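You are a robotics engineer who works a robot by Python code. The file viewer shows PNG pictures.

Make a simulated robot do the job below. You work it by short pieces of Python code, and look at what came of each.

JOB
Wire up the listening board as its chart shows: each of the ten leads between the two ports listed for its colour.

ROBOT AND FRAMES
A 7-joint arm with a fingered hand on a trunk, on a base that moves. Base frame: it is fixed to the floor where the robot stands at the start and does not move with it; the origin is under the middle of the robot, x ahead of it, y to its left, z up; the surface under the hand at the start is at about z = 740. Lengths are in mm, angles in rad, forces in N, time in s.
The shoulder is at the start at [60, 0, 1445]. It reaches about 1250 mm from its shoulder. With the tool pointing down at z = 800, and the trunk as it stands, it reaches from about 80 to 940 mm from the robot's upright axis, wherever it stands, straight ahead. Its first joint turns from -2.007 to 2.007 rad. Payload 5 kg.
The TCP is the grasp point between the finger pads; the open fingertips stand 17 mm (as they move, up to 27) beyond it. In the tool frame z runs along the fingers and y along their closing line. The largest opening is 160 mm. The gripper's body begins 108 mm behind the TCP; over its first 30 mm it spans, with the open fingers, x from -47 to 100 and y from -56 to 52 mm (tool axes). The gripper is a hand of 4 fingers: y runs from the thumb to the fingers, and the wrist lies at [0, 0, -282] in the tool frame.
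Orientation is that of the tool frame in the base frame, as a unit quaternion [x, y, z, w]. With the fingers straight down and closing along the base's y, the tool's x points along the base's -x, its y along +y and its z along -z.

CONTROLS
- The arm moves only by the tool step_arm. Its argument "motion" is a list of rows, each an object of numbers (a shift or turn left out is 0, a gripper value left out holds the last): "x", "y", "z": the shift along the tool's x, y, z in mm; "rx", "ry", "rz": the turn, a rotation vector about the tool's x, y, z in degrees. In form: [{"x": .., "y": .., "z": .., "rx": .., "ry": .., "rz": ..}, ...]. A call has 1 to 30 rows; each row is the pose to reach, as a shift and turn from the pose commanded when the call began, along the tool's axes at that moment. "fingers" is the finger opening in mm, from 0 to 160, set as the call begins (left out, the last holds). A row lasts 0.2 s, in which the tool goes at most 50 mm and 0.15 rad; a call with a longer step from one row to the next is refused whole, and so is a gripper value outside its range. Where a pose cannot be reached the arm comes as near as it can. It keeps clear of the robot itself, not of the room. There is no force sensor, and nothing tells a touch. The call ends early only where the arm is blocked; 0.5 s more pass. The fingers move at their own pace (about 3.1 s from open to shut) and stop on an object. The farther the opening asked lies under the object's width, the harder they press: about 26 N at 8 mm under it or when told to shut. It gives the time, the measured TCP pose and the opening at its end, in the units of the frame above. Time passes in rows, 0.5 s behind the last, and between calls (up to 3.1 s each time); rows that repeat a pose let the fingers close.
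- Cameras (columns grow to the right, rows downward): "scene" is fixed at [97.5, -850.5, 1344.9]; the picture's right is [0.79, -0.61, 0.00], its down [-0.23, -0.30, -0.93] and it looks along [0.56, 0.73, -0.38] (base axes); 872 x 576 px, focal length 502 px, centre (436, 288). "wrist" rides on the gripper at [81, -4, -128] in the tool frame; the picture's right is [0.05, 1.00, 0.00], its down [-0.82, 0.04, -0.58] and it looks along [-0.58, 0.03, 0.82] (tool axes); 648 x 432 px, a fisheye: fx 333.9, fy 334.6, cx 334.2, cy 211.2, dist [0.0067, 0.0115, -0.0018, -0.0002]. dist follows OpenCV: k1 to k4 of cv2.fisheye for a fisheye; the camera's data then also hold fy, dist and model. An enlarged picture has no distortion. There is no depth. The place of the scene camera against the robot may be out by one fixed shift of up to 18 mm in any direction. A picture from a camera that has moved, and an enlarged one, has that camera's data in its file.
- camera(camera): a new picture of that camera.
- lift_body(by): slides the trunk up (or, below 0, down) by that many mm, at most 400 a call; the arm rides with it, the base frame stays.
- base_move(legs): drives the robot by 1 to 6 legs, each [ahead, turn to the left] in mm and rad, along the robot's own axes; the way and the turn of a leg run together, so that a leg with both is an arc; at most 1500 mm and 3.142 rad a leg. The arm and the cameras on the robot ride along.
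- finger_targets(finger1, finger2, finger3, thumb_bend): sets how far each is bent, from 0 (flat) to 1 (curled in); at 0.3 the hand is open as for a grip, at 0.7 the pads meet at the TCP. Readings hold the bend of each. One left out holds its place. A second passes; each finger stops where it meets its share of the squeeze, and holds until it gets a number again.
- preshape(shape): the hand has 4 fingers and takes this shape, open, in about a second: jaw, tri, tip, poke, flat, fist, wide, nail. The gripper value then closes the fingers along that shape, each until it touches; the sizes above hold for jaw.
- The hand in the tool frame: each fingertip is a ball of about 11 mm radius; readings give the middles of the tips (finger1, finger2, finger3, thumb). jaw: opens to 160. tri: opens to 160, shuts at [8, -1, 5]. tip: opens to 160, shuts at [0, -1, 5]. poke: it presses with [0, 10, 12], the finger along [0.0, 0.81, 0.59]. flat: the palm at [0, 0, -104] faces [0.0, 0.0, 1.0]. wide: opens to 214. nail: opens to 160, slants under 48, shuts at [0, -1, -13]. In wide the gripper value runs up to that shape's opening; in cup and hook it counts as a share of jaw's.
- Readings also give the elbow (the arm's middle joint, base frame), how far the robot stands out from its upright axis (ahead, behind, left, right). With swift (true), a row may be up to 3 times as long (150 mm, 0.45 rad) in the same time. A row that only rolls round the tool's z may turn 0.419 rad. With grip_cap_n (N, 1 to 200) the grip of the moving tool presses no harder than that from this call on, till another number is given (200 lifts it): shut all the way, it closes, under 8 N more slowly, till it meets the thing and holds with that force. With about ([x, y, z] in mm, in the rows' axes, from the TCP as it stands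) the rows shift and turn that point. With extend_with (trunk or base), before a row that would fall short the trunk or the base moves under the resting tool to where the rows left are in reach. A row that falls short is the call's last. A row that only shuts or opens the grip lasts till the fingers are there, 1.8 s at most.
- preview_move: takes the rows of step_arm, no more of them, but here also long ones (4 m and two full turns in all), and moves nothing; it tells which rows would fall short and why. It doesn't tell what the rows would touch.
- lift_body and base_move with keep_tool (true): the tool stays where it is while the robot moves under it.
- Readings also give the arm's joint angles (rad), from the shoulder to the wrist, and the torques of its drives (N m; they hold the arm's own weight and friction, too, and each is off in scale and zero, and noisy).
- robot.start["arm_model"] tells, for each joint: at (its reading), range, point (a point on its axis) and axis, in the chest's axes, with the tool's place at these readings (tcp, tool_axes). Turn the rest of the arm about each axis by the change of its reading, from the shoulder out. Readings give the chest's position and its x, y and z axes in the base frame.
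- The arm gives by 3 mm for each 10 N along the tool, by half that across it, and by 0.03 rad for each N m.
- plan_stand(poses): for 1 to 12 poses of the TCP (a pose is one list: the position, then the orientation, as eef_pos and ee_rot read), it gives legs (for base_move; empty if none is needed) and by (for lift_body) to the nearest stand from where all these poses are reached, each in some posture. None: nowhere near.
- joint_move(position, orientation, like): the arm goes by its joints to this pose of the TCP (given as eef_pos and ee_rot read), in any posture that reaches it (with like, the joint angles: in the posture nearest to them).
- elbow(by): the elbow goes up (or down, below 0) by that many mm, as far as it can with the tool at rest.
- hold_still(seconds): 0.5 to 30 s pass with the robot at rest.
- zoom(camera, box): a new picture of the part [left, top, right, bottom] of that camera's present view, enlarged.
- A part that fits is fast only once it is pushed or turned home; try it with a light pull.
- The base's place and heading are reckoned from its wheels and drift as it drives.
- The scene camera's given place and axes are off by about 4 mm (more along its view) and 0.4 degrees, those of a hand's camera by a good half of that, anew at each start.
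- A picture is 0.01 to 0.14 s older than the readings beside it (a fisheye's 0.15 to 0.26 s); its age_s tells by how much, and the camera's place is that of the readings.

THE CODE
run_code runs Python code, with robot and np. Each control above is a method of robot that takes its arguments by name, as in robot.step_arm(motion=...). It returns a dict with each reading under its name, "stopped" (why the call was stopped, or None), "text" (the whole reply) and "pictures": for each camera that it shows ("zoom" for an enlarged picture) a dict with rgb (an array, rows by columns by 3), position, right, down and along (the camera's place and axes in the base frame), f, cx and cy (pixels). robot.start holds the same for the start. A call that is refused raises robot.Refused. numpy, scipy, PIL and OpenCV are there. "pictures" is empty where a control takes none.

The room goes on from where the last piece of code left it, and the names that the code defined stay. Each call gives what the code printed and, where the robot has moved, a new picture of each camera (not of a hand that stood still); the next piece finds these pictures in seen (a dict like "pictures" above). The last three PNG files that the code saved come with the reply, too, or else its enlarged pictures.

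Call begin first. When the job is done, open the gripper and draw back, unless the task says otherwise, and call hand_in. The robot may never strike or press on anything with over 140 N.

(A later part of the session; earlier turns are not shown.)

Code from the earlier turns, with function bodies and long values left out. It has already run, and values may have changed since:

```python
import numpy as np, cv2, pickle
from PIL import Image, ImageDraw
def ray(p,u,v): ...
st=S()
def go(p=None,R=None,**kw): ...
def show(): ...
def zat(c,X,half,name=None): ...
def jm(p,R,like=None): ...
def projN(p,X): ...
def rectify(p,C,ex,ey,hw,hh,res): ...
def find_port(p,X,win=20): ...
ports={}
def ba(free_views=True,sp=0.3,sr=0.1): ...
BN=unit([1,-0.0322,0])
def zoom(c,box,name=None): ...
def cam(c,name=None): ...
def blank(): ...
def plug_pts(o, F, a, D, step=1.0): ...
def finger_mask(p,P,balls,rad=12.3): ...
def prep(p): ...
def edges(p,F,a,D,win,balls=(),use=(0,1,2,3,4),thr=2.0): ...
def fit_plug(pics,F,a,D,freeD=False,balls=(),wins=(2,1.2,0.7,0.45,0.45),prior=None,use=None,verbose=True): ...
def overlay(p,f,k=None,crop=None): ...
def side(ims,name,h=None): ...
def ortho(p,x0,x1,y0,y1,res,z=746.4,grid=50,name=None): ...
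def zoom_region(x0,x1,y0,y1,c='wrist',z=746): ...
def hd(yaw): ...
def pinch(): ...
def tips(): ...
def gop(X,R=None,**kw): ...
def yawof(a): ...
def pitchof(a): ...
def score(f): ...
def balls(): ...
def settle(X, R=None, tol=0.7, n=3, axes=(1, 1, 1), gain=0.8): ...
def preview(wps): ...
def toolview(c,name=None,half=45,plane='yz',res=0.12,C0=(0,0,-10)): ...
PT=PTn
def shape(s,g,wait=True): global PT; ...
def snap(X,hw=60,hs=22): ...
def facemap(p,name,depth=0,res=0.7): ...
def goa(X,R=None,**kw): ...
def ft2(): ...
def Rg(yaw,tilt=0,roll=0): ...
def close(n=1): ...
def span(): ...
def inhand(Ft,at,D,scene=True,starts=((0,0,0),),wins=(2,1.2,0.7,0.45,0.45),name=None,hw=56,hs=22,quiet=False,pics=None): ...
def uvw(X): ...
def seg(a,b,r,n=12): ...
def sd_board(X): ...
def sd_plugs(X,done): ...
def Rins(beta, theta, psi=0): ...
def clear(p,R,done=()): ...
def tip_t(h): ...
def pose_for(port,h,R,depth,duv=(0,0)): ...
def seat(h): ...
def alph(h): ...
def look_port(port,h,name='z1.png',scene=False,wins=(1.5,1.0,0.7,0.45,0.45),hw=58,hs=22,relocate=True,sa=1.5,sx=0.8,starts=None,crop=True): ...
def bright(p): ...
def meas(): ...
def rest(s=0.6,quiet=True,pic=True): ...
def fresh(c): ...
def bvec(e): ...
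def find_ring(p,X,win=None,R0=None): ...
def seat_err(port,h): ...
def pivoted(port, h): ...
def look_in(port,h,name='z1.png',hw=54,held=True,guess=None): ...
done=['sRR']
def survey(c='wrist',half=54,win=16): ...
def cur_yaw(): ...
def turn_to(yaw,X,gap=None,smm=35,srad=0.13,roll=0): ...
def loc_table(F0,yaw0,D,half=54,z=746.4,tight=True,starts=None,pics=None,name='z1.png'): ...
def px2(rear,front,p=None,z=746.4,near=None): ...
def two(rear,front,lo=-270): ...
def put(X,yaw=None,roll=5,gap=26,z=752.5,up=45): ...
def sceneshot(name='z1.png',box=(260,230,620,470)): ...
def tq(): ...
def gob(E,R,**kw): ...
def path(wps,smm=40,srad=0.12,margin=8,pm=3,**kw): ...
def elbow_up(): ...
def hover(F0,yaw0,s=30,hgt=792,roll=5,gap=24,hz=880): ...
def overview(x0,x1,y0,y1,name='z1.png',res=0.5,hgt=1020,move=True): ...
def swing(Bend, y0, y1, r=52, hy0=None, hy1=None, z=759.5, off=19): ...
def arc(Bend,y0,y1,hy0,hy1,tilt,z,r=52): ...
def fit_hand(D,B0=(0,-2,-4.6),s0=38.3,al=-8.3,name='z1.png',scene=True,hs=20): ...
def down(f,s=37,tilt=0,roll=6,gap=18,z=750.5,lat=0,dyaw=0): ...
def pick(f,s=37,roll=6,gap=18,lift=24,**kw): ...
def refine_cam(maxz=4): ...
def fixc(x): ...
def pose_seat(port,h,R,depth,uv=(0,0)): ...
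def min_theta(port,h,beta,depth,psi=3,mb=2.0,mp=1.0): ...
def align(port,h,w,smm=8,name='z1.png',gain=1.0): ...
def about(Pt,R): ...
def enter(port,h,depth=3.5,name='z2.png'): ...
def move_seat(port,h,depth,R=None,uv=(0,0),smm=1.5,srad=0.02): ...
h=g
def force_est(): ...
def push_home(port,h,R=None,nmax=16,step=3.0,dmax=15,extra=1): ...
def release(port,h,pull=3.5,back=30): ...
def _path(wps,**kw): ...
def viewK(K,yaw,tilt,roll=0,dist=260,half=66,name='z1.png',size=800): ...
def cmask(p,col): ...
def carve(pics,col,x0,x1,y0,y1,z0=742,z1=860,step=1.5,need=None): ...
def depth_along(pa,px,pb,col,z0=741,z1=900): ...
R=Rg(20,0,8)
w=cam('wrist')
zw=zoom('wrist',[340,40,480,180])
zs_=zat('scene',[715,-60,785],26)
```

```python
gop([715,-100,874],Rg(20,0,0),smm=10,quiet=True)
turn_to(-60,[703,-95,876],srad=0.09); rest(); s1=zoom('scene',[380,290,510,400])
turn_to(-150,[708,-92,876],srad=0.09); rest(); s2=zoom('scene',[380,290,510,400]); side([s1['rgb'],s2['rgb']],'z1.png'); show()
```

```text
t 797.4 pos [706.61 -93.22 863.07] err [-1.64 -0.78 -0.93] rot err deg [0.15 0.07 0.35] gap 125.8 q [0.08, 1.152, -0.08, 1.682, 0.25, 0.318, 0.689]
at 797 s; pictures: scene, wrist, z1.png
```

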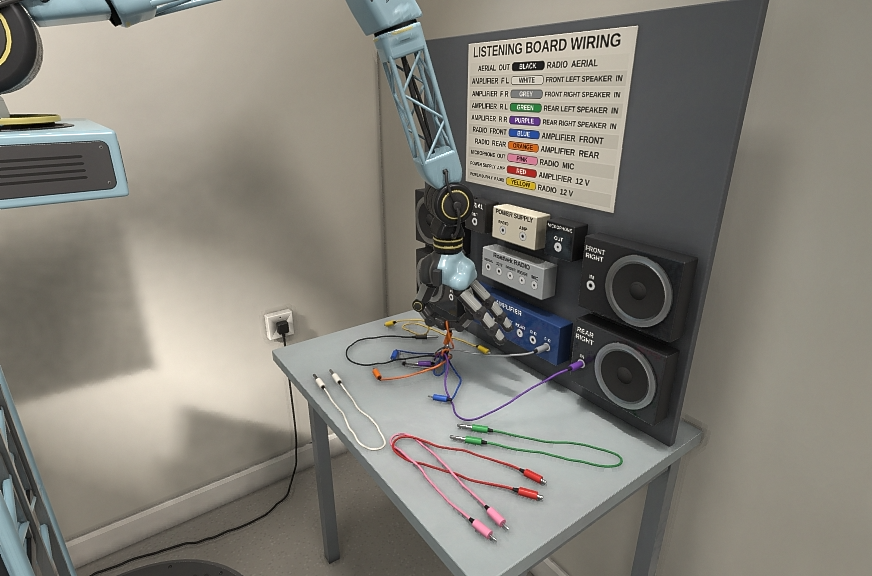

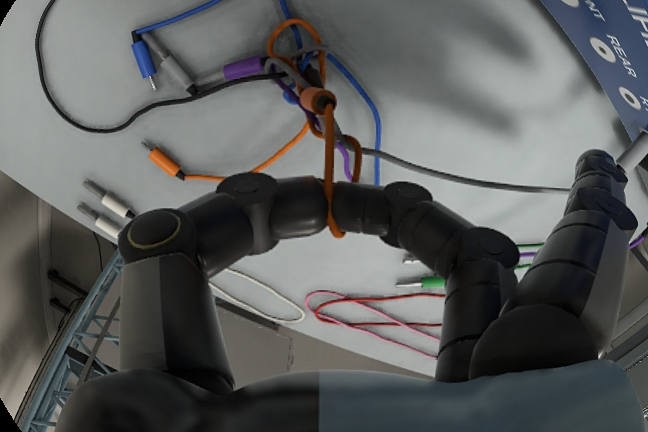

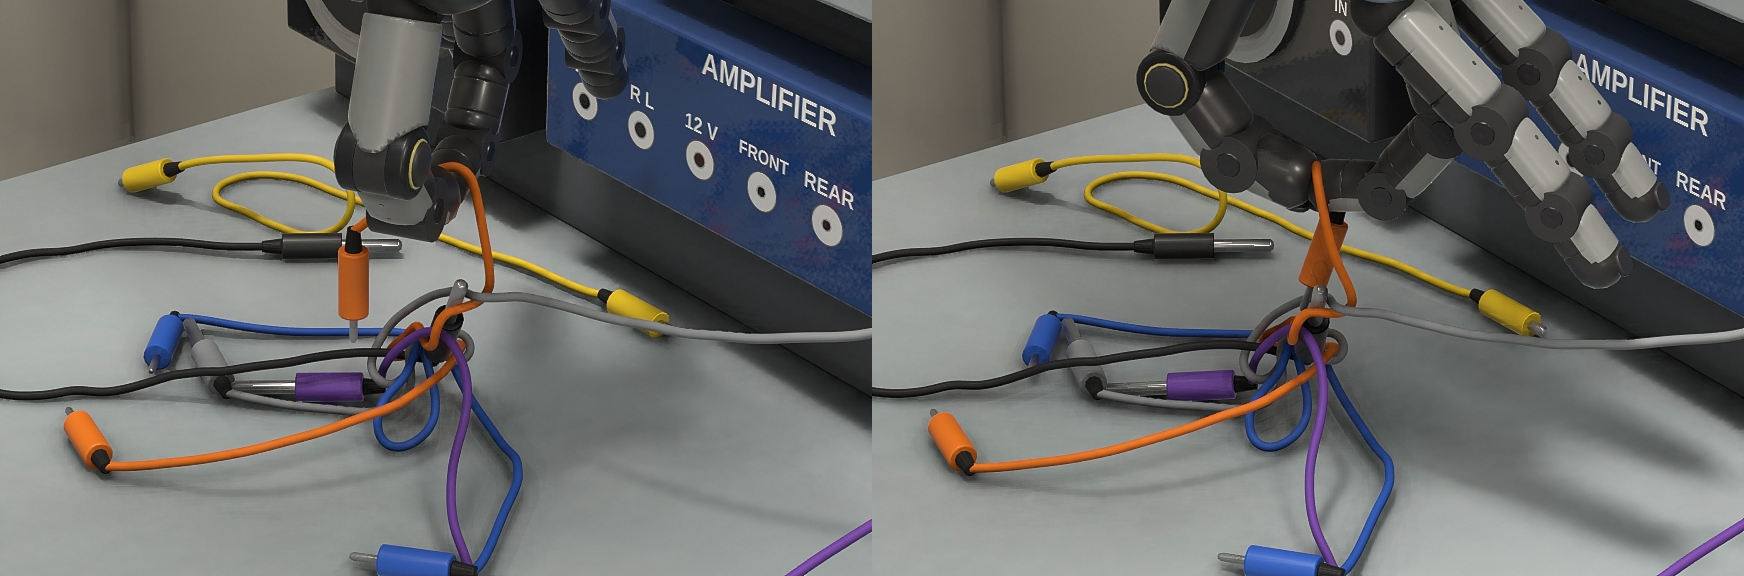

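```python
path([(np.array(x)-R@PT,R) for x,R in [((730,-95,874),Rg(-165,-10,0)),((760,-100,858),Rg(-178,-20,0)),((778,-102,825),Rg(-178,-22,0))]],smm=8,srad=0.06,quiet=True); rest()
zoom('scene',[380,290,510,400],'z1.png'); show(); print(clear(st.p,st.R,done))
```

```text
t 801.6 pos [ 782.38 -102.4   812.16] err [-0.13 -0.05 -1.71] rot err deg [ 0.02  0.04 -0.18] gap 125.7 q [0.339, 1.281, 0.209, 1.67, 0.412, -0.185, 0.805]
(np.float64(21.912525768623595), np.float64(7.331215131624752), np.float64(65.04335376122299), array([  85.,   -4., -134.]))
at 802 s; pictures: scene, wrist, z1.png
```

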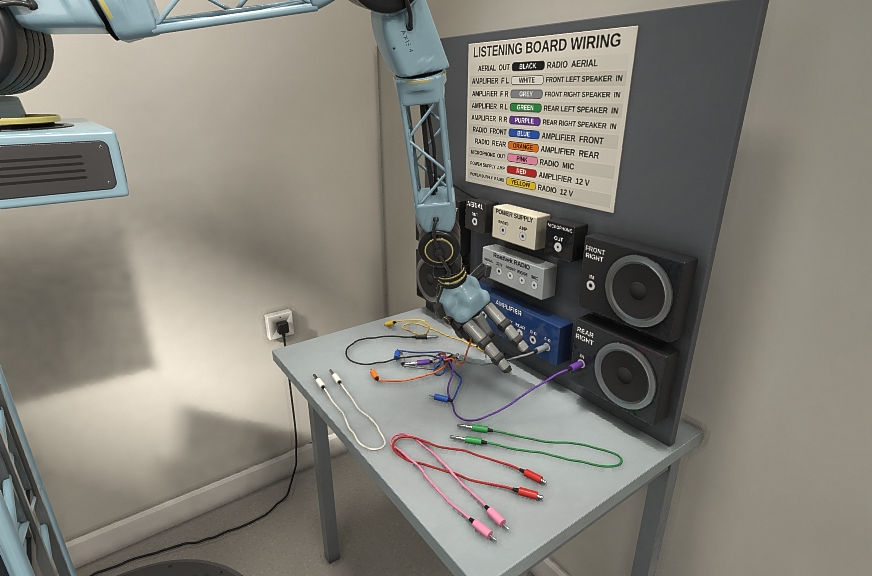

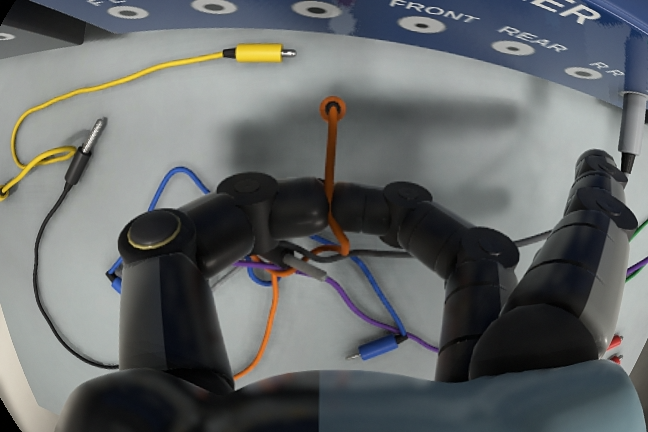

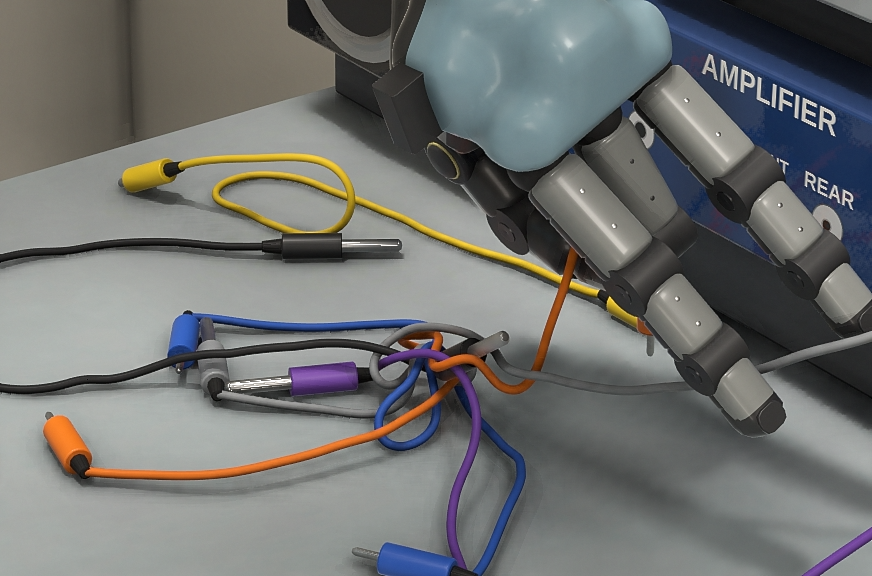

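```python
R=st.R
path([(np.array(x)-R@PT,R) for x in [(775,-88,812),(765,-80,795)]],smm=6,quiet=True)
go(fingers=24,quiet=True); go(st.p+[-5,0,50],smm=12,quiet=True); go(st.p+[-90,0,50],quiet=True)
z=overview(520,880,-280,220,res=0.5); sceneshot('z2.png',(330,280,560,440))
```

```text
at 812 s; pictures: scene, wrist, z1.png, z2.png
```

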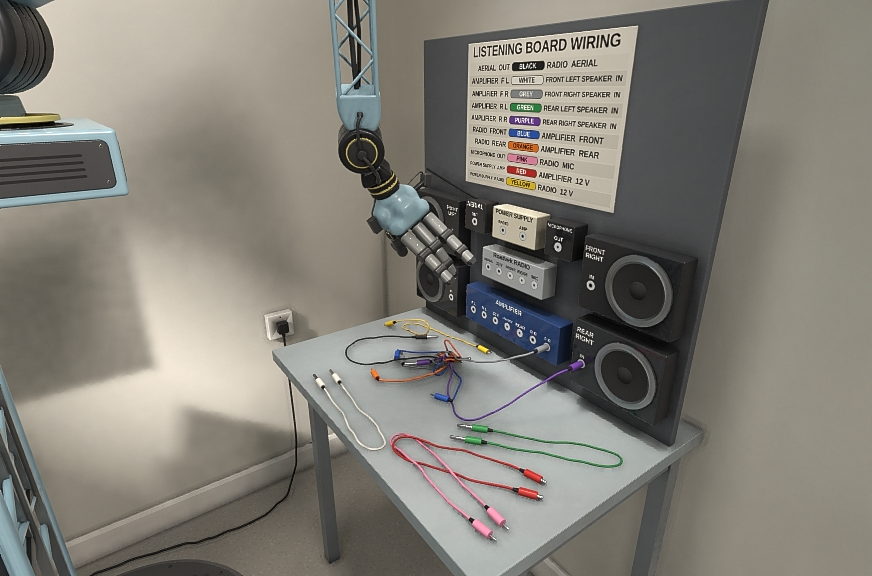

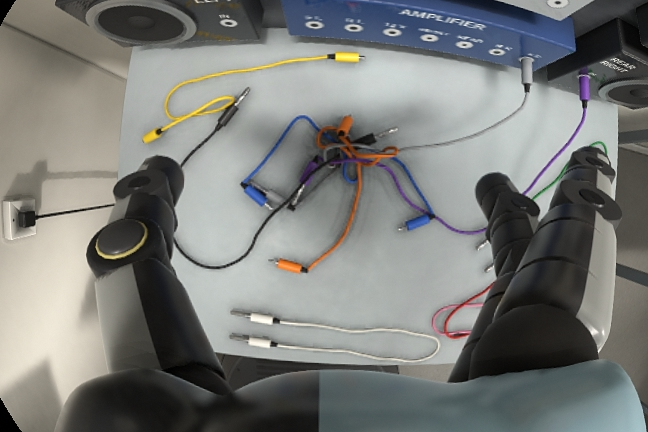

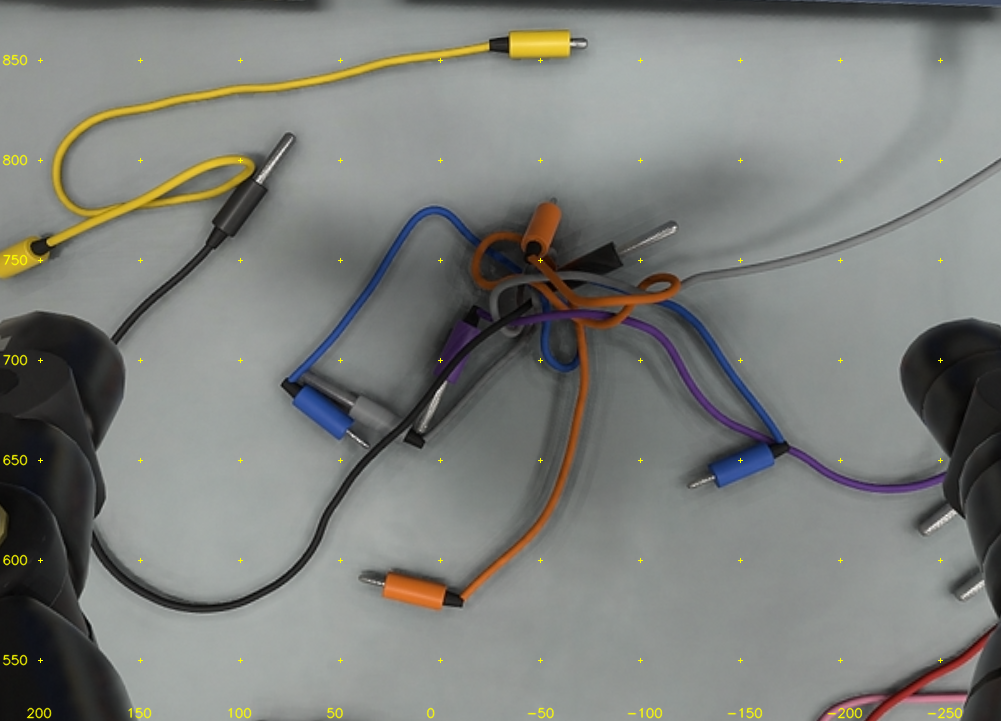

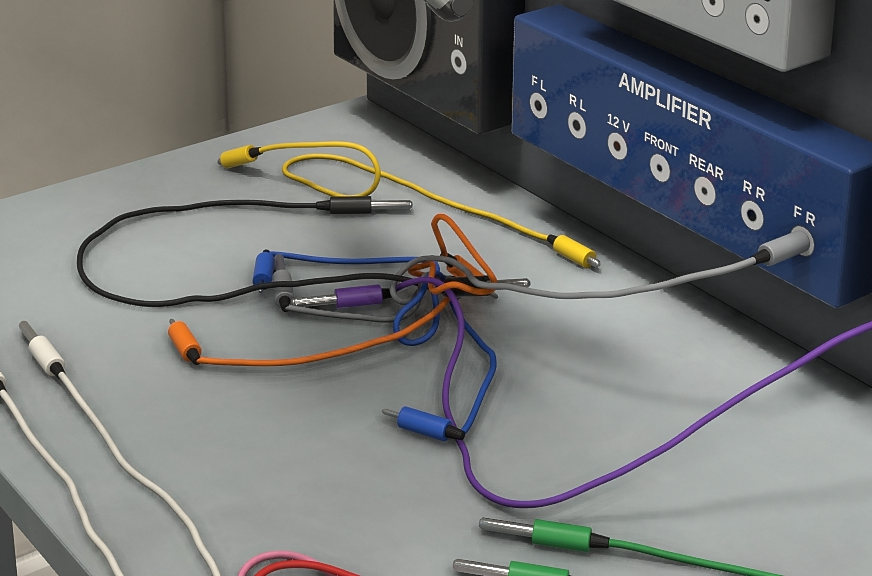

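```python
K=np.array([728,-65,775.])
V={}
V[0]=viewK(K,-180,-25,dist=270,half=80,name='z1.png'); V[1]=viewK(K,-90,0,dist=280,half=80,name='z2.png'); show()
go(st.p+[-60,0,60],quiet=True); cam('scene'); V[2]=zat('scene',K,24); Image.fromarray(bright(V[2])['rgb']).save('z3.png')
```

```text
Traceback (most recent call last):
  File "code122", line 3, in <module>
    V[0]=viewK(K,-180,-25,dist=270,half=80,name='z1.png'); V[1]=viewK(K,-90,0,dist=280,half=80,name='z2.png'); show()
                                                                ~~~~~^^^^^^^^^^^^^^^^^^^^^^^^^^^^^^^^^^^^^^^^
  File "code111", line 9, in viewK
    path([(p,R)],fingers=150,quiet=True); rest(0.7); z=zat('wrist',K,half); im=bright(z)['rgb']
    ~~~~^^^^^^^^^^^^^^^^^^^^^^^^^^^^^^^^
  File "code74", line 8, in path
    if (c[0]<margin and c[0]<c0[0]-0.3) or (c[1]<pm and c[1]<c0[1]-0.3): raise RuntimeError('clearance %s at %s'%(c,q))
                                                                         ^^^^^^^^^^^^^^^^^^^^^^^^^^^^^^^^^^^^^^^^^^^^^^
RuntimeError: clearance (np.float64(6.496210914028655), np.float64(223.1960963368219), np.float64(137.61731219173407), array([-30., 125., -15.])) at [714.58  16.02 876.62]
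at 818 s; pictures: scene, wrist, z1.png
```

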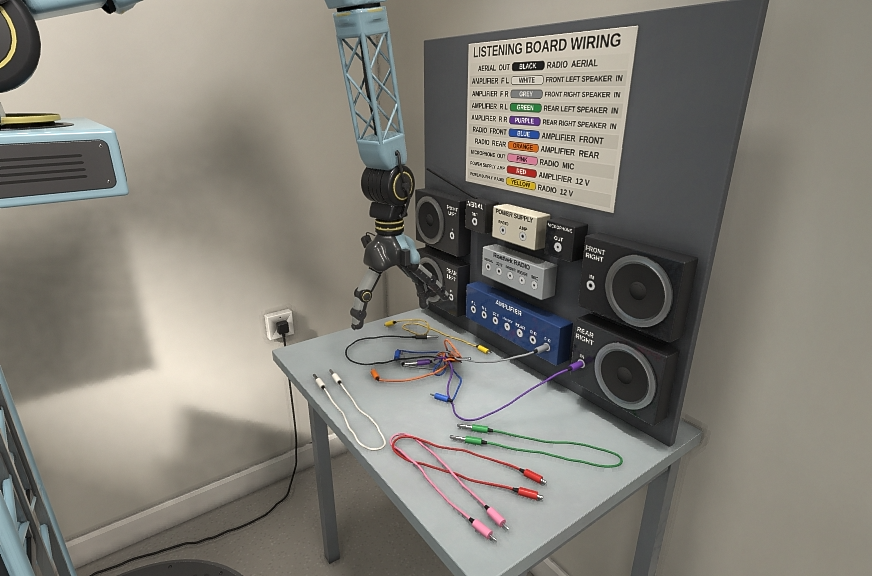

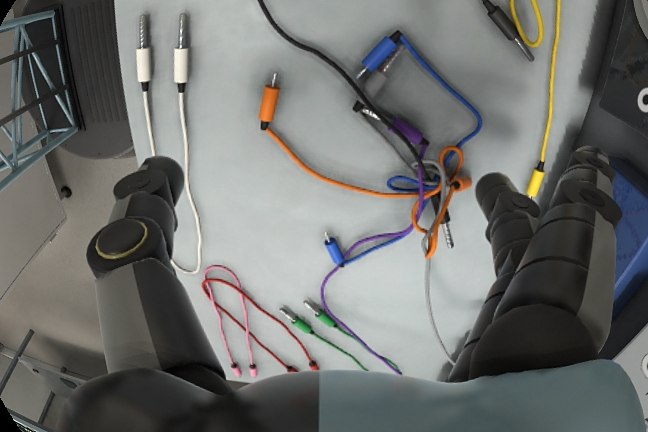

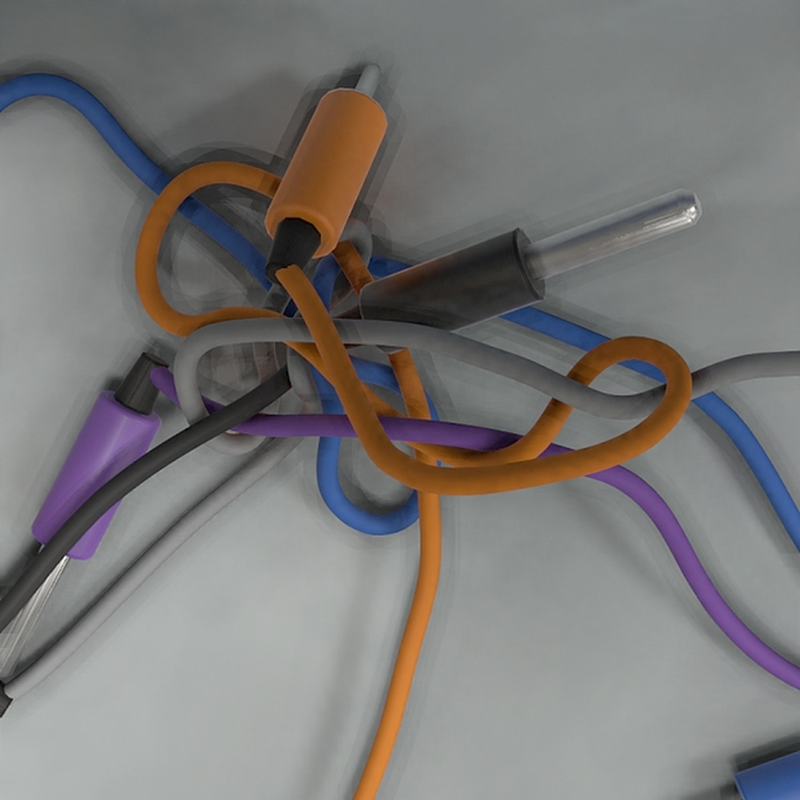

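```python
turn_to(0,[640,-200,920],gap=20); elbow_up()
port='aFR'; done.remove('aFR'); R=Rins(0,8,3)
hg=dict(h); B,s=seat(h); print(B,s)
X=ports[port]-BN*37.5+R@np.array([0,0,-4.0])
print(clear(X-R@PT,R,done))
gop(X-R[:,2]*45-BN*12,R,quiet=True); gop(X-R[:,2]*18-BN*3,R,smm=10,quiet=True,margin=2); rest()
g=look_in(port,h,held=False,guess=0); e=uvw(pinch()+g['sh'])-uvw(ports[port]); print(e)
go(st.p+(X-(pinch()+g['sh'])),smm=4,quiet=True,margin=1); rest(); g=look_in(port,h,held=False,guess=0); print(uvw(pinch()+g['sh'])-uvw(ports[port])); show()
```

```text
[ 0.   -1.9  -3.93] 38.96151226122485
(np.float64(3.7348554156740743), np.float64(28.367222032551524), np.float64(92.2919289724341), array([-30., 125., -15.]))
ring 79 body gap 0.6 axis u,v deg [ 0.08 -1.4 ] seat u,v,w [  3.05  12.88 -43.51] s 43.2 [[47, 0, 12, 6, 0]] span 43.7
[  1.66  20.87 -44.72]
ring 76 body gap 0.3 axis u,v deg [ 0.31 -0.76] seat u,v,w [  0.61  -4.64 -37.17] s 36.8 [[48, 0, 12, 6, 0]] span 43.7
[ -0.79   3.34 -38.39]
t 828.1 pos [ 813.39 -247.85  833.32] err [-1.49 -0.68 -1.61] rot err deg [ 0.02 -0.12  0.07] gap 20.1 q [0.531, 1.34, 0.318, 1.321, -0.628, 0.433, -1.503]
at 828 s; pictures: scene, wrist, z1.png
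```

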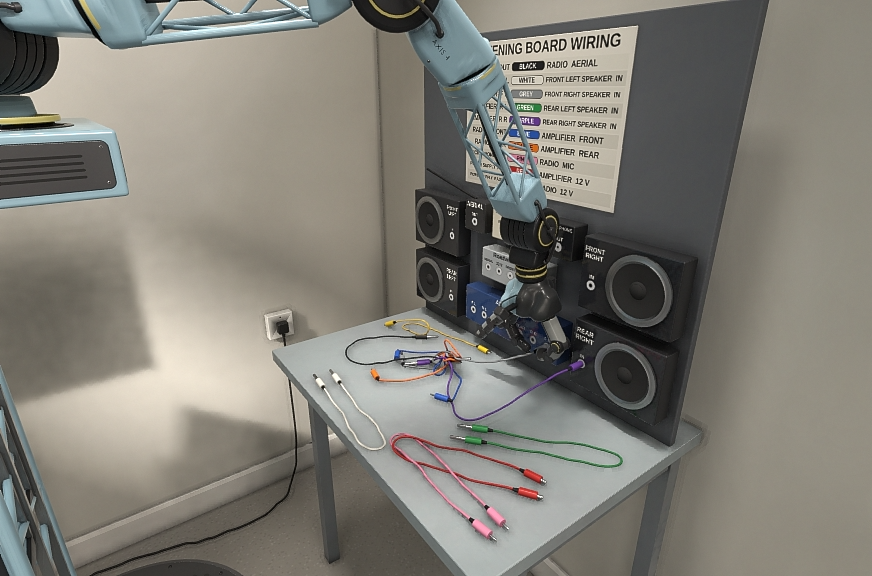

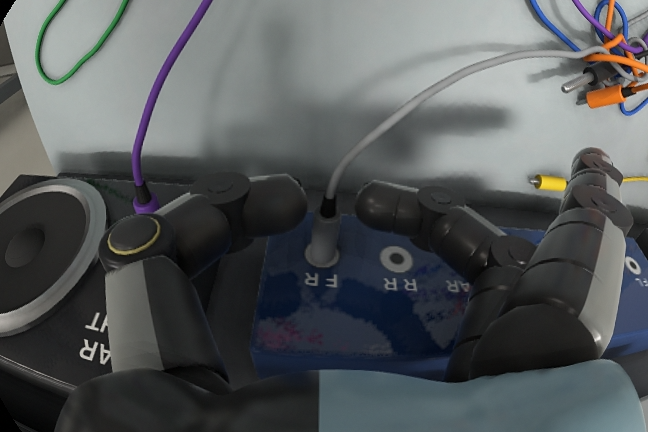

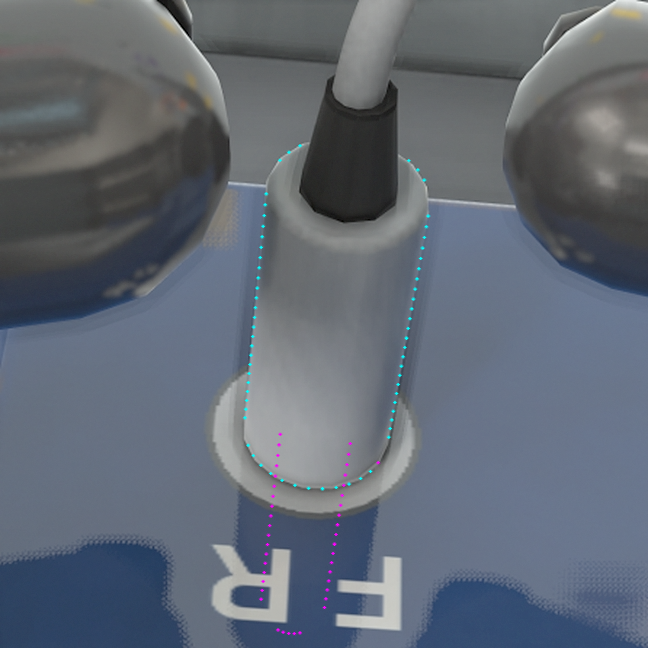

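```python
go(st.p+bvec([-0.6,3.6,-0.6]),smm=2,quiet=True,margin=1); close(2); rest(); g=look_in(port,h,name=None); h['sh']=g['sh']
d0=force_est(); t0=np.array(st.last['joint torques'])
for i in range(7):
    e,s=seat_err(port,h)
    go(st.p-BN*2.5-bvec([e[0],e[1],0])*0.8,smm=1.5,quiet=True,margin=-5); rest(0.5); g=look_in(port,h,guess=-g['gapw']); h['sh']=g['sh']
    d=force_est()-d0; print('   give %.1f'%d,np.array(st.last['joint torques'])-t0)
    if g['gapw']>4 or d<-11 or span()<18.5: break
```

```text
closed gap 0.0 span 23.4 [  0.7   8.4 -11.9] [  0.1 -15.  -12.3]
ring 81 body gap -0.2 axis u,v deg [-1.11  3.7 ] seat u,v,w [ -0.76  -2.13 -36.49] s 36.7 [[22, 0, 12, 0, 0]] span 23.4
ring 81 body gap -0.0 axis u,v deg [-0.94 -0.39] seat u,v,w [ -0.66   0.32 -38.55] s 38.6 [[25, 0, 12, 0, 0]] span 21.0
   give -0.4 [ 1.06  1.96 -1.31  2.55  0.16  1.54 -0.03]
ring 81 body gap -0.1 axis u,v deg [-0.84  1.17] seat u,v,w [ -0.37  -0.82 -38.81] s 38.9 [[25, 0, 11, 0, 0]] span 20.1
   give -2.7 [ 2.7   3.26 -2.89  5.44  0.15  3.04  0.07]
ring 81 body gap 1.3 axis u,v deg [-0.76  0.67] seat u,v,w [ -0.03  -0.42 -40.76] s 39.5 [[26, 0, 13, 0, 0]] span 20.1
   give -3.2 [ 2.96  3.44 -3.56  5.53  0.17  3.18 -0.04]
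ring 82 body gap 0.7 axis u,v deg [-1.05 -0.12] seat u,v,w [  0.49  -0.09 -42.86] s 42.2 [[27, 0, 12, 0, 0]] span 18.7
   give -3.6 [ 3.73  3.21 -4.34  6.61  0.25  3.52 -0.06]
ring 83 body gap 3.6 axis u,v deg [-0.48 -0.28] seat u,v,w [  0.19   0.14 -45.93] s 42.3 [[27, 0, 8, 0, 0]] span 18.7
   give -3.1 [ 3.42  3.74 -3.8   6.48  0.2   3.37 -0.03]
ring 86 body gap 4.5 axis u,v deg [-0.36 -0.66] seat u,v,w [  0.01   0.13 -48.33] s 43.8 [[33, 0, 8, 0, 0]] span 20.3
   give -3.2 [ 3.13  3.84 -3.29  6.65  0.27  3.36  0.02]
at 840 s; pictures: scene, wrist, z1.png
```

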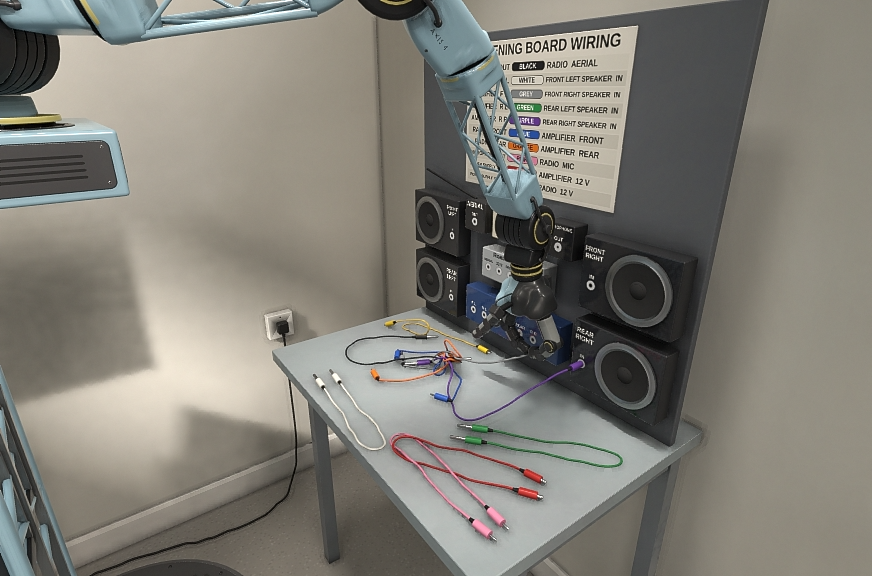

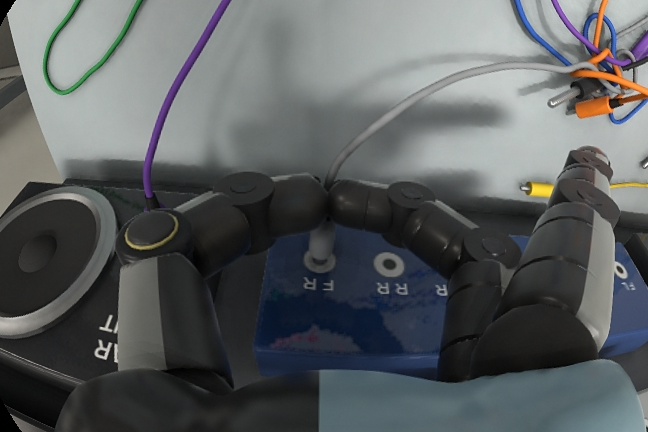

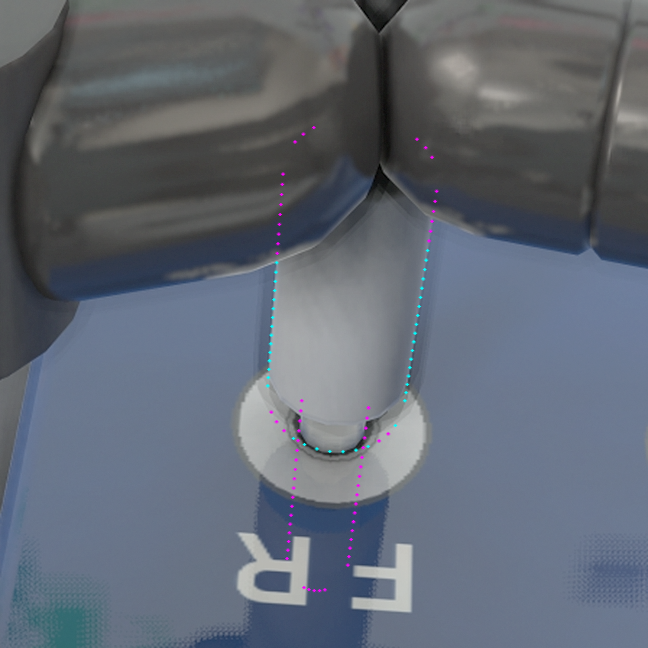

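```python
go(st.p-BN*24,smm=2.5,quiet=True,margin=-5); rest(); print(span()); go(st.p-BN*14,smm=4,quiet=True,margin=-5)
def carry(pts,smm=10,srad=0.1,**kw):
    return path([(np.array(x,float)-Rg(*r)@PT,Rg(*r)) for x,r in pts],smm=smm,srad=srad,quiet=True,**kw)
carry([((755,-248,853),(-12,3,0)),((705,-250,855),(-55,0,0)),((650,-238,855),(-105,0,0))]); rest(); s1=zoom('scene',[380,300,510,410]); print(span())
carry([((590,-207,855),(-128,0,0)),((536,-142,852),(-150,0,0))]); rest(); s2=zoom('scene',[380,300,510,410]); side([s1['rgb'],s2['rgb']],'z1.png'); show()
```

```text
19.6
19.6
t 852.9 pos [ 535.53 -143.14  838.97] err [-0.72 -0.71 -1.03] rot err deg [-0.08  0.26  0.02] gap 125.8 q [0.305, 1.126, 0.016, 2.049, 0.529, -0.035, 0.218]
at 853 s; pictures: scene, wrist, z1.png
```

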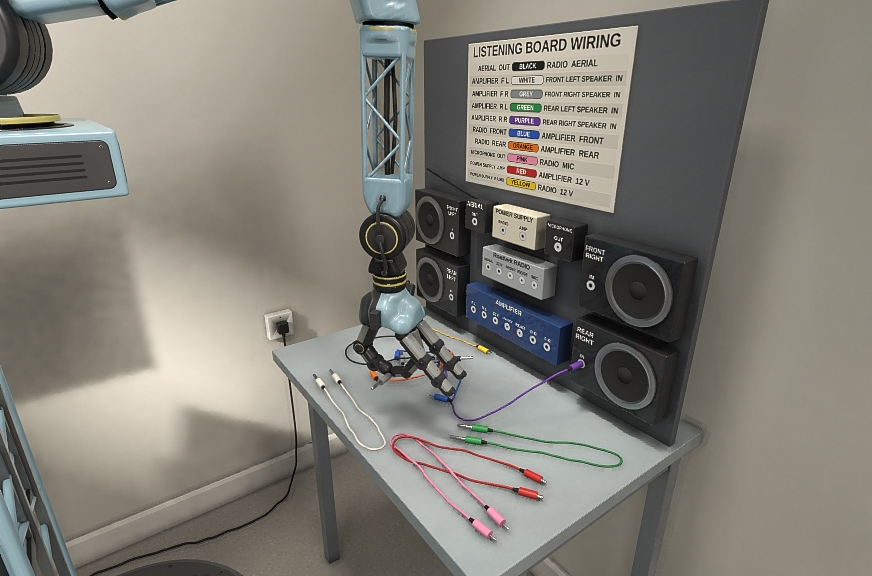

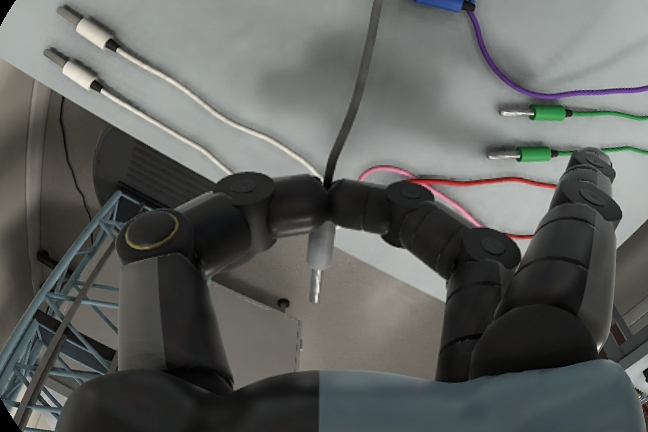

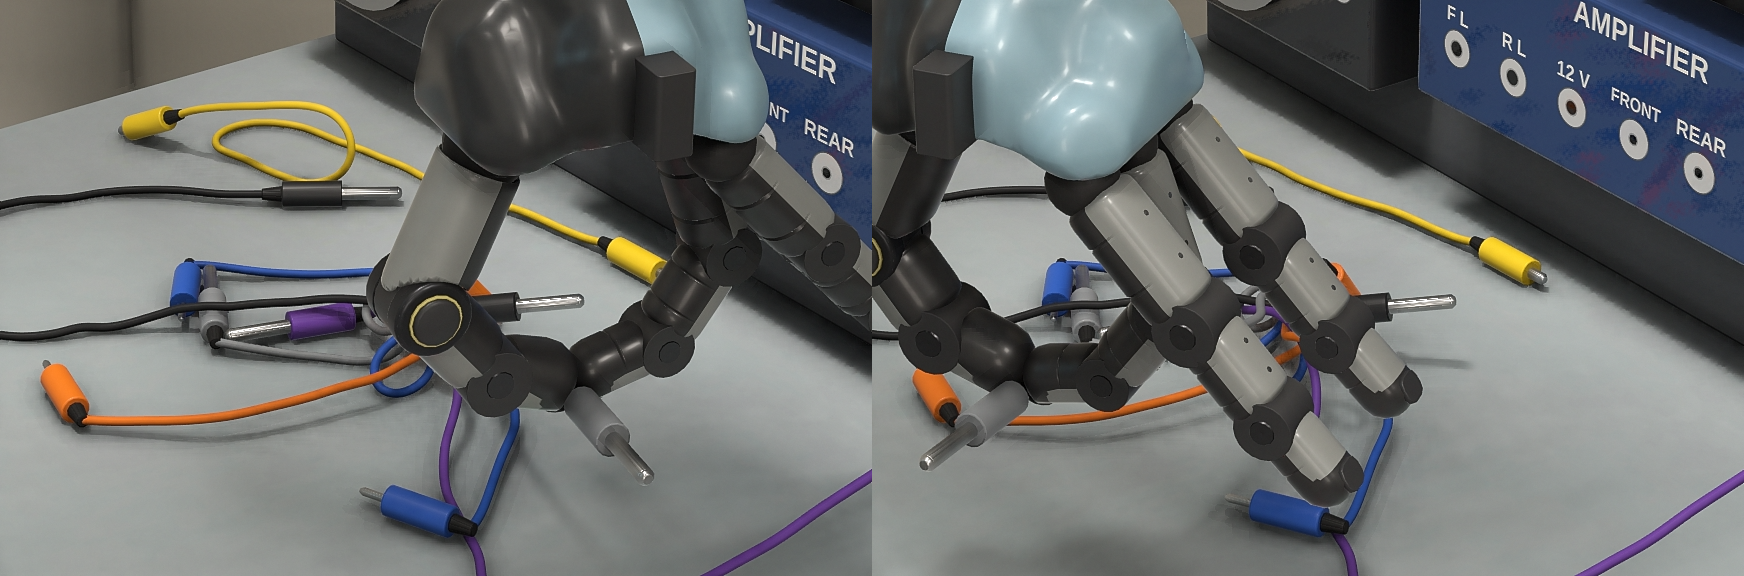

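```python
carry([((512,-85,850),(-168,0,0)),((503,-25,845),(-183,0,0))]); rest(); cam('scene'); s=zat('scene',[715,-55,778],30,'z1.png'); tq()
```

```text
[-0.78, -37.19, 4.61, 1.31, -0.31, -0.06, -0.26] defl [ 0.83 -1.94 -2.72] span 19.6
at 857 s; pictures: scene, wrist, z1.png
```

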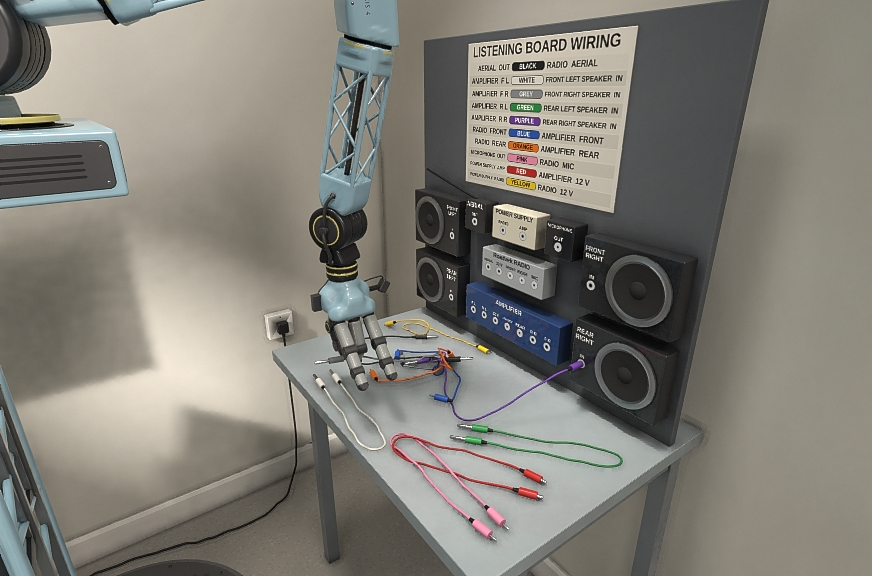

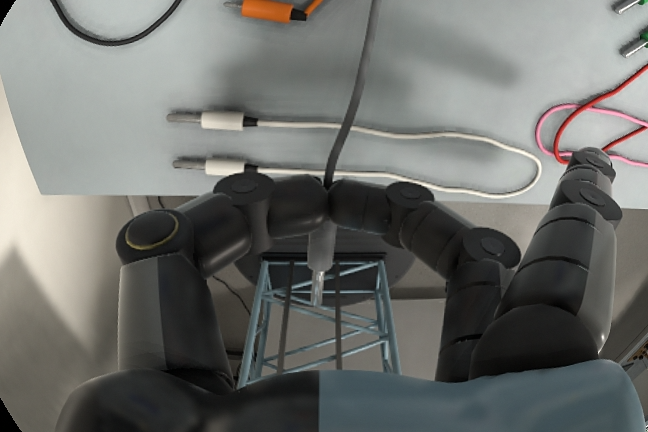

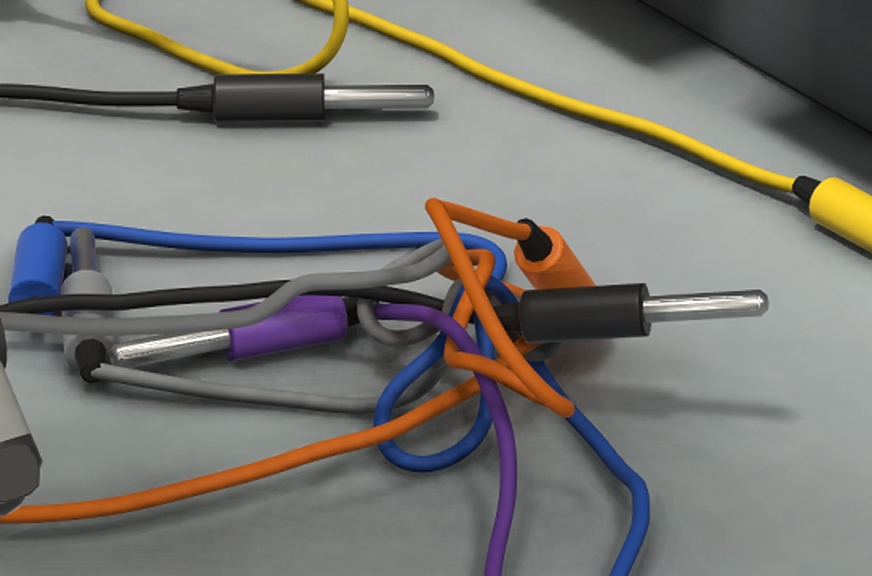

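```python
carry([((540,-5,900),(-190,-35,0)),((555,5,915),(-195,-55,0))],srad=0.1); rest(); K=np.array([722,-50,775.])
w=zat('wrist',K,60); cam('scene'); s=zat('scene',K,26); side([bright(w)['rgb'],bright(s)['rgb']],'z1.png',h=640); tq(); show()
```

```text
[-0.47, -33.2, 8.5, 7.06, -0.98, -1.61, -0.32] defl [-0.48 -2.06 -0.35] span 19.6
t 860.2 pos [563.89  -0.09 907.76] err [-0.48 -2.06 -0.35] rot err deg [ 0.24 -0.06 -0.09] gap 125.7 q [0.482, 1.508, 0.483, 2.368, 0.133, -1.674, 1.091]
at 860 s; pictures: scene, wrist, z1.png
```

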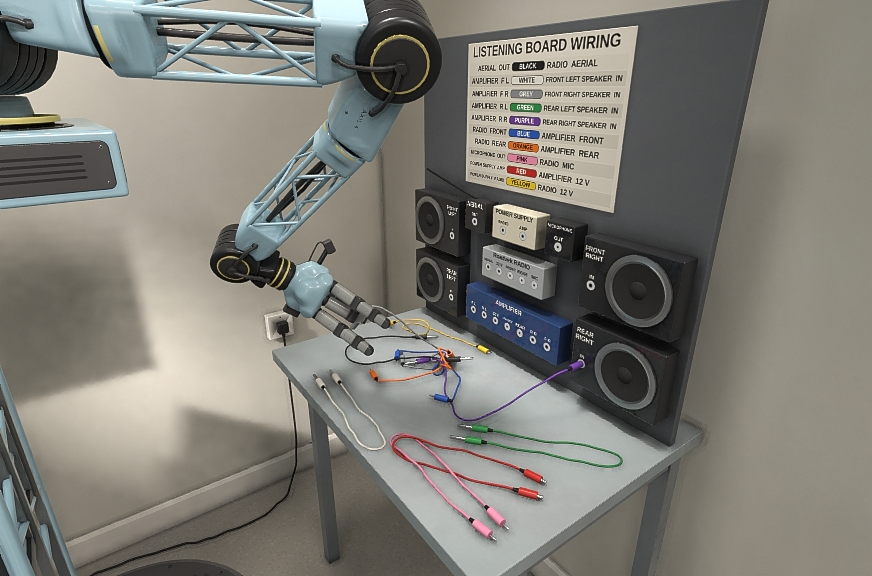

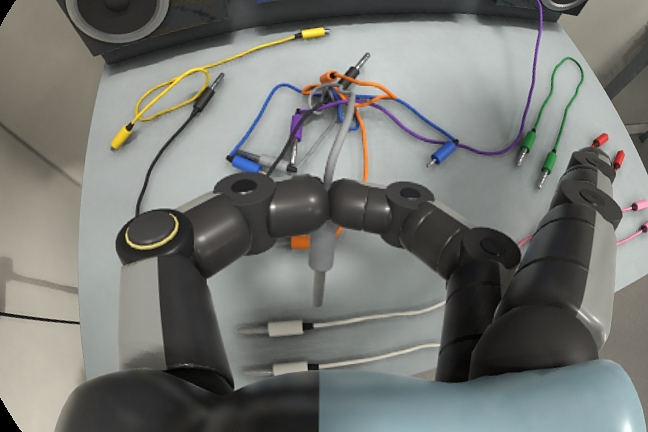

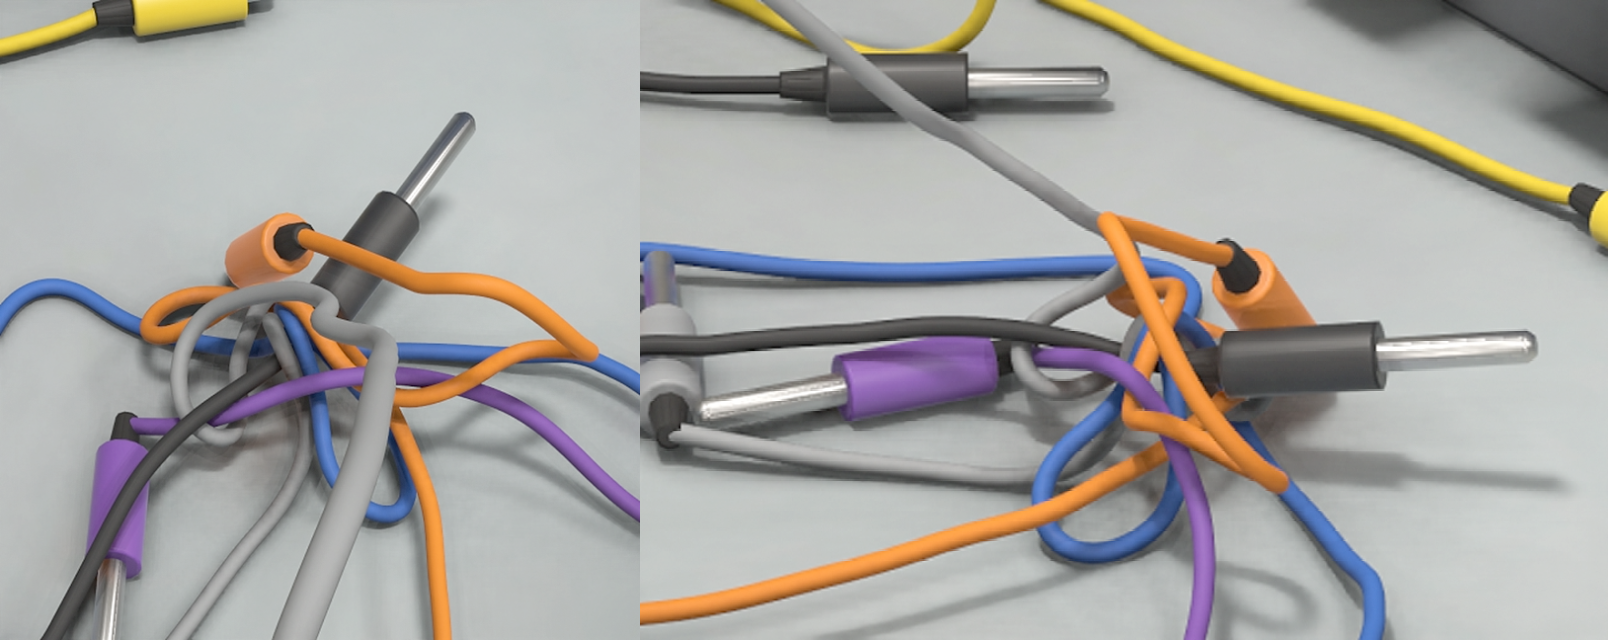

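```python
carry([((560,-30,880),(-180,-25,0)),((570,-90,850),(-165,0,0)),((575,-110,800),(-160,0,5))],srad=0.1)
put([572,-108],-160,gap=22,z=753); elbow_up()
z=overview(470,860,-250,220,res=0.5); cam('scene'); s=zat('scene',[690,0,765],50,'z2.png'); show()
```

```text
t 875.0 pos [ 660.17  -15.04 1008.59] err [-0.83  0.46 -1.02] rot err deg [-0.05 -0.04  0.06] gap 150.2 q [0.426, 0.897, 0.429, 2.271, 0.421, -0.55, 0.911]
at 875 s; pictures: scene, wrist, z1.png, z2.png
```

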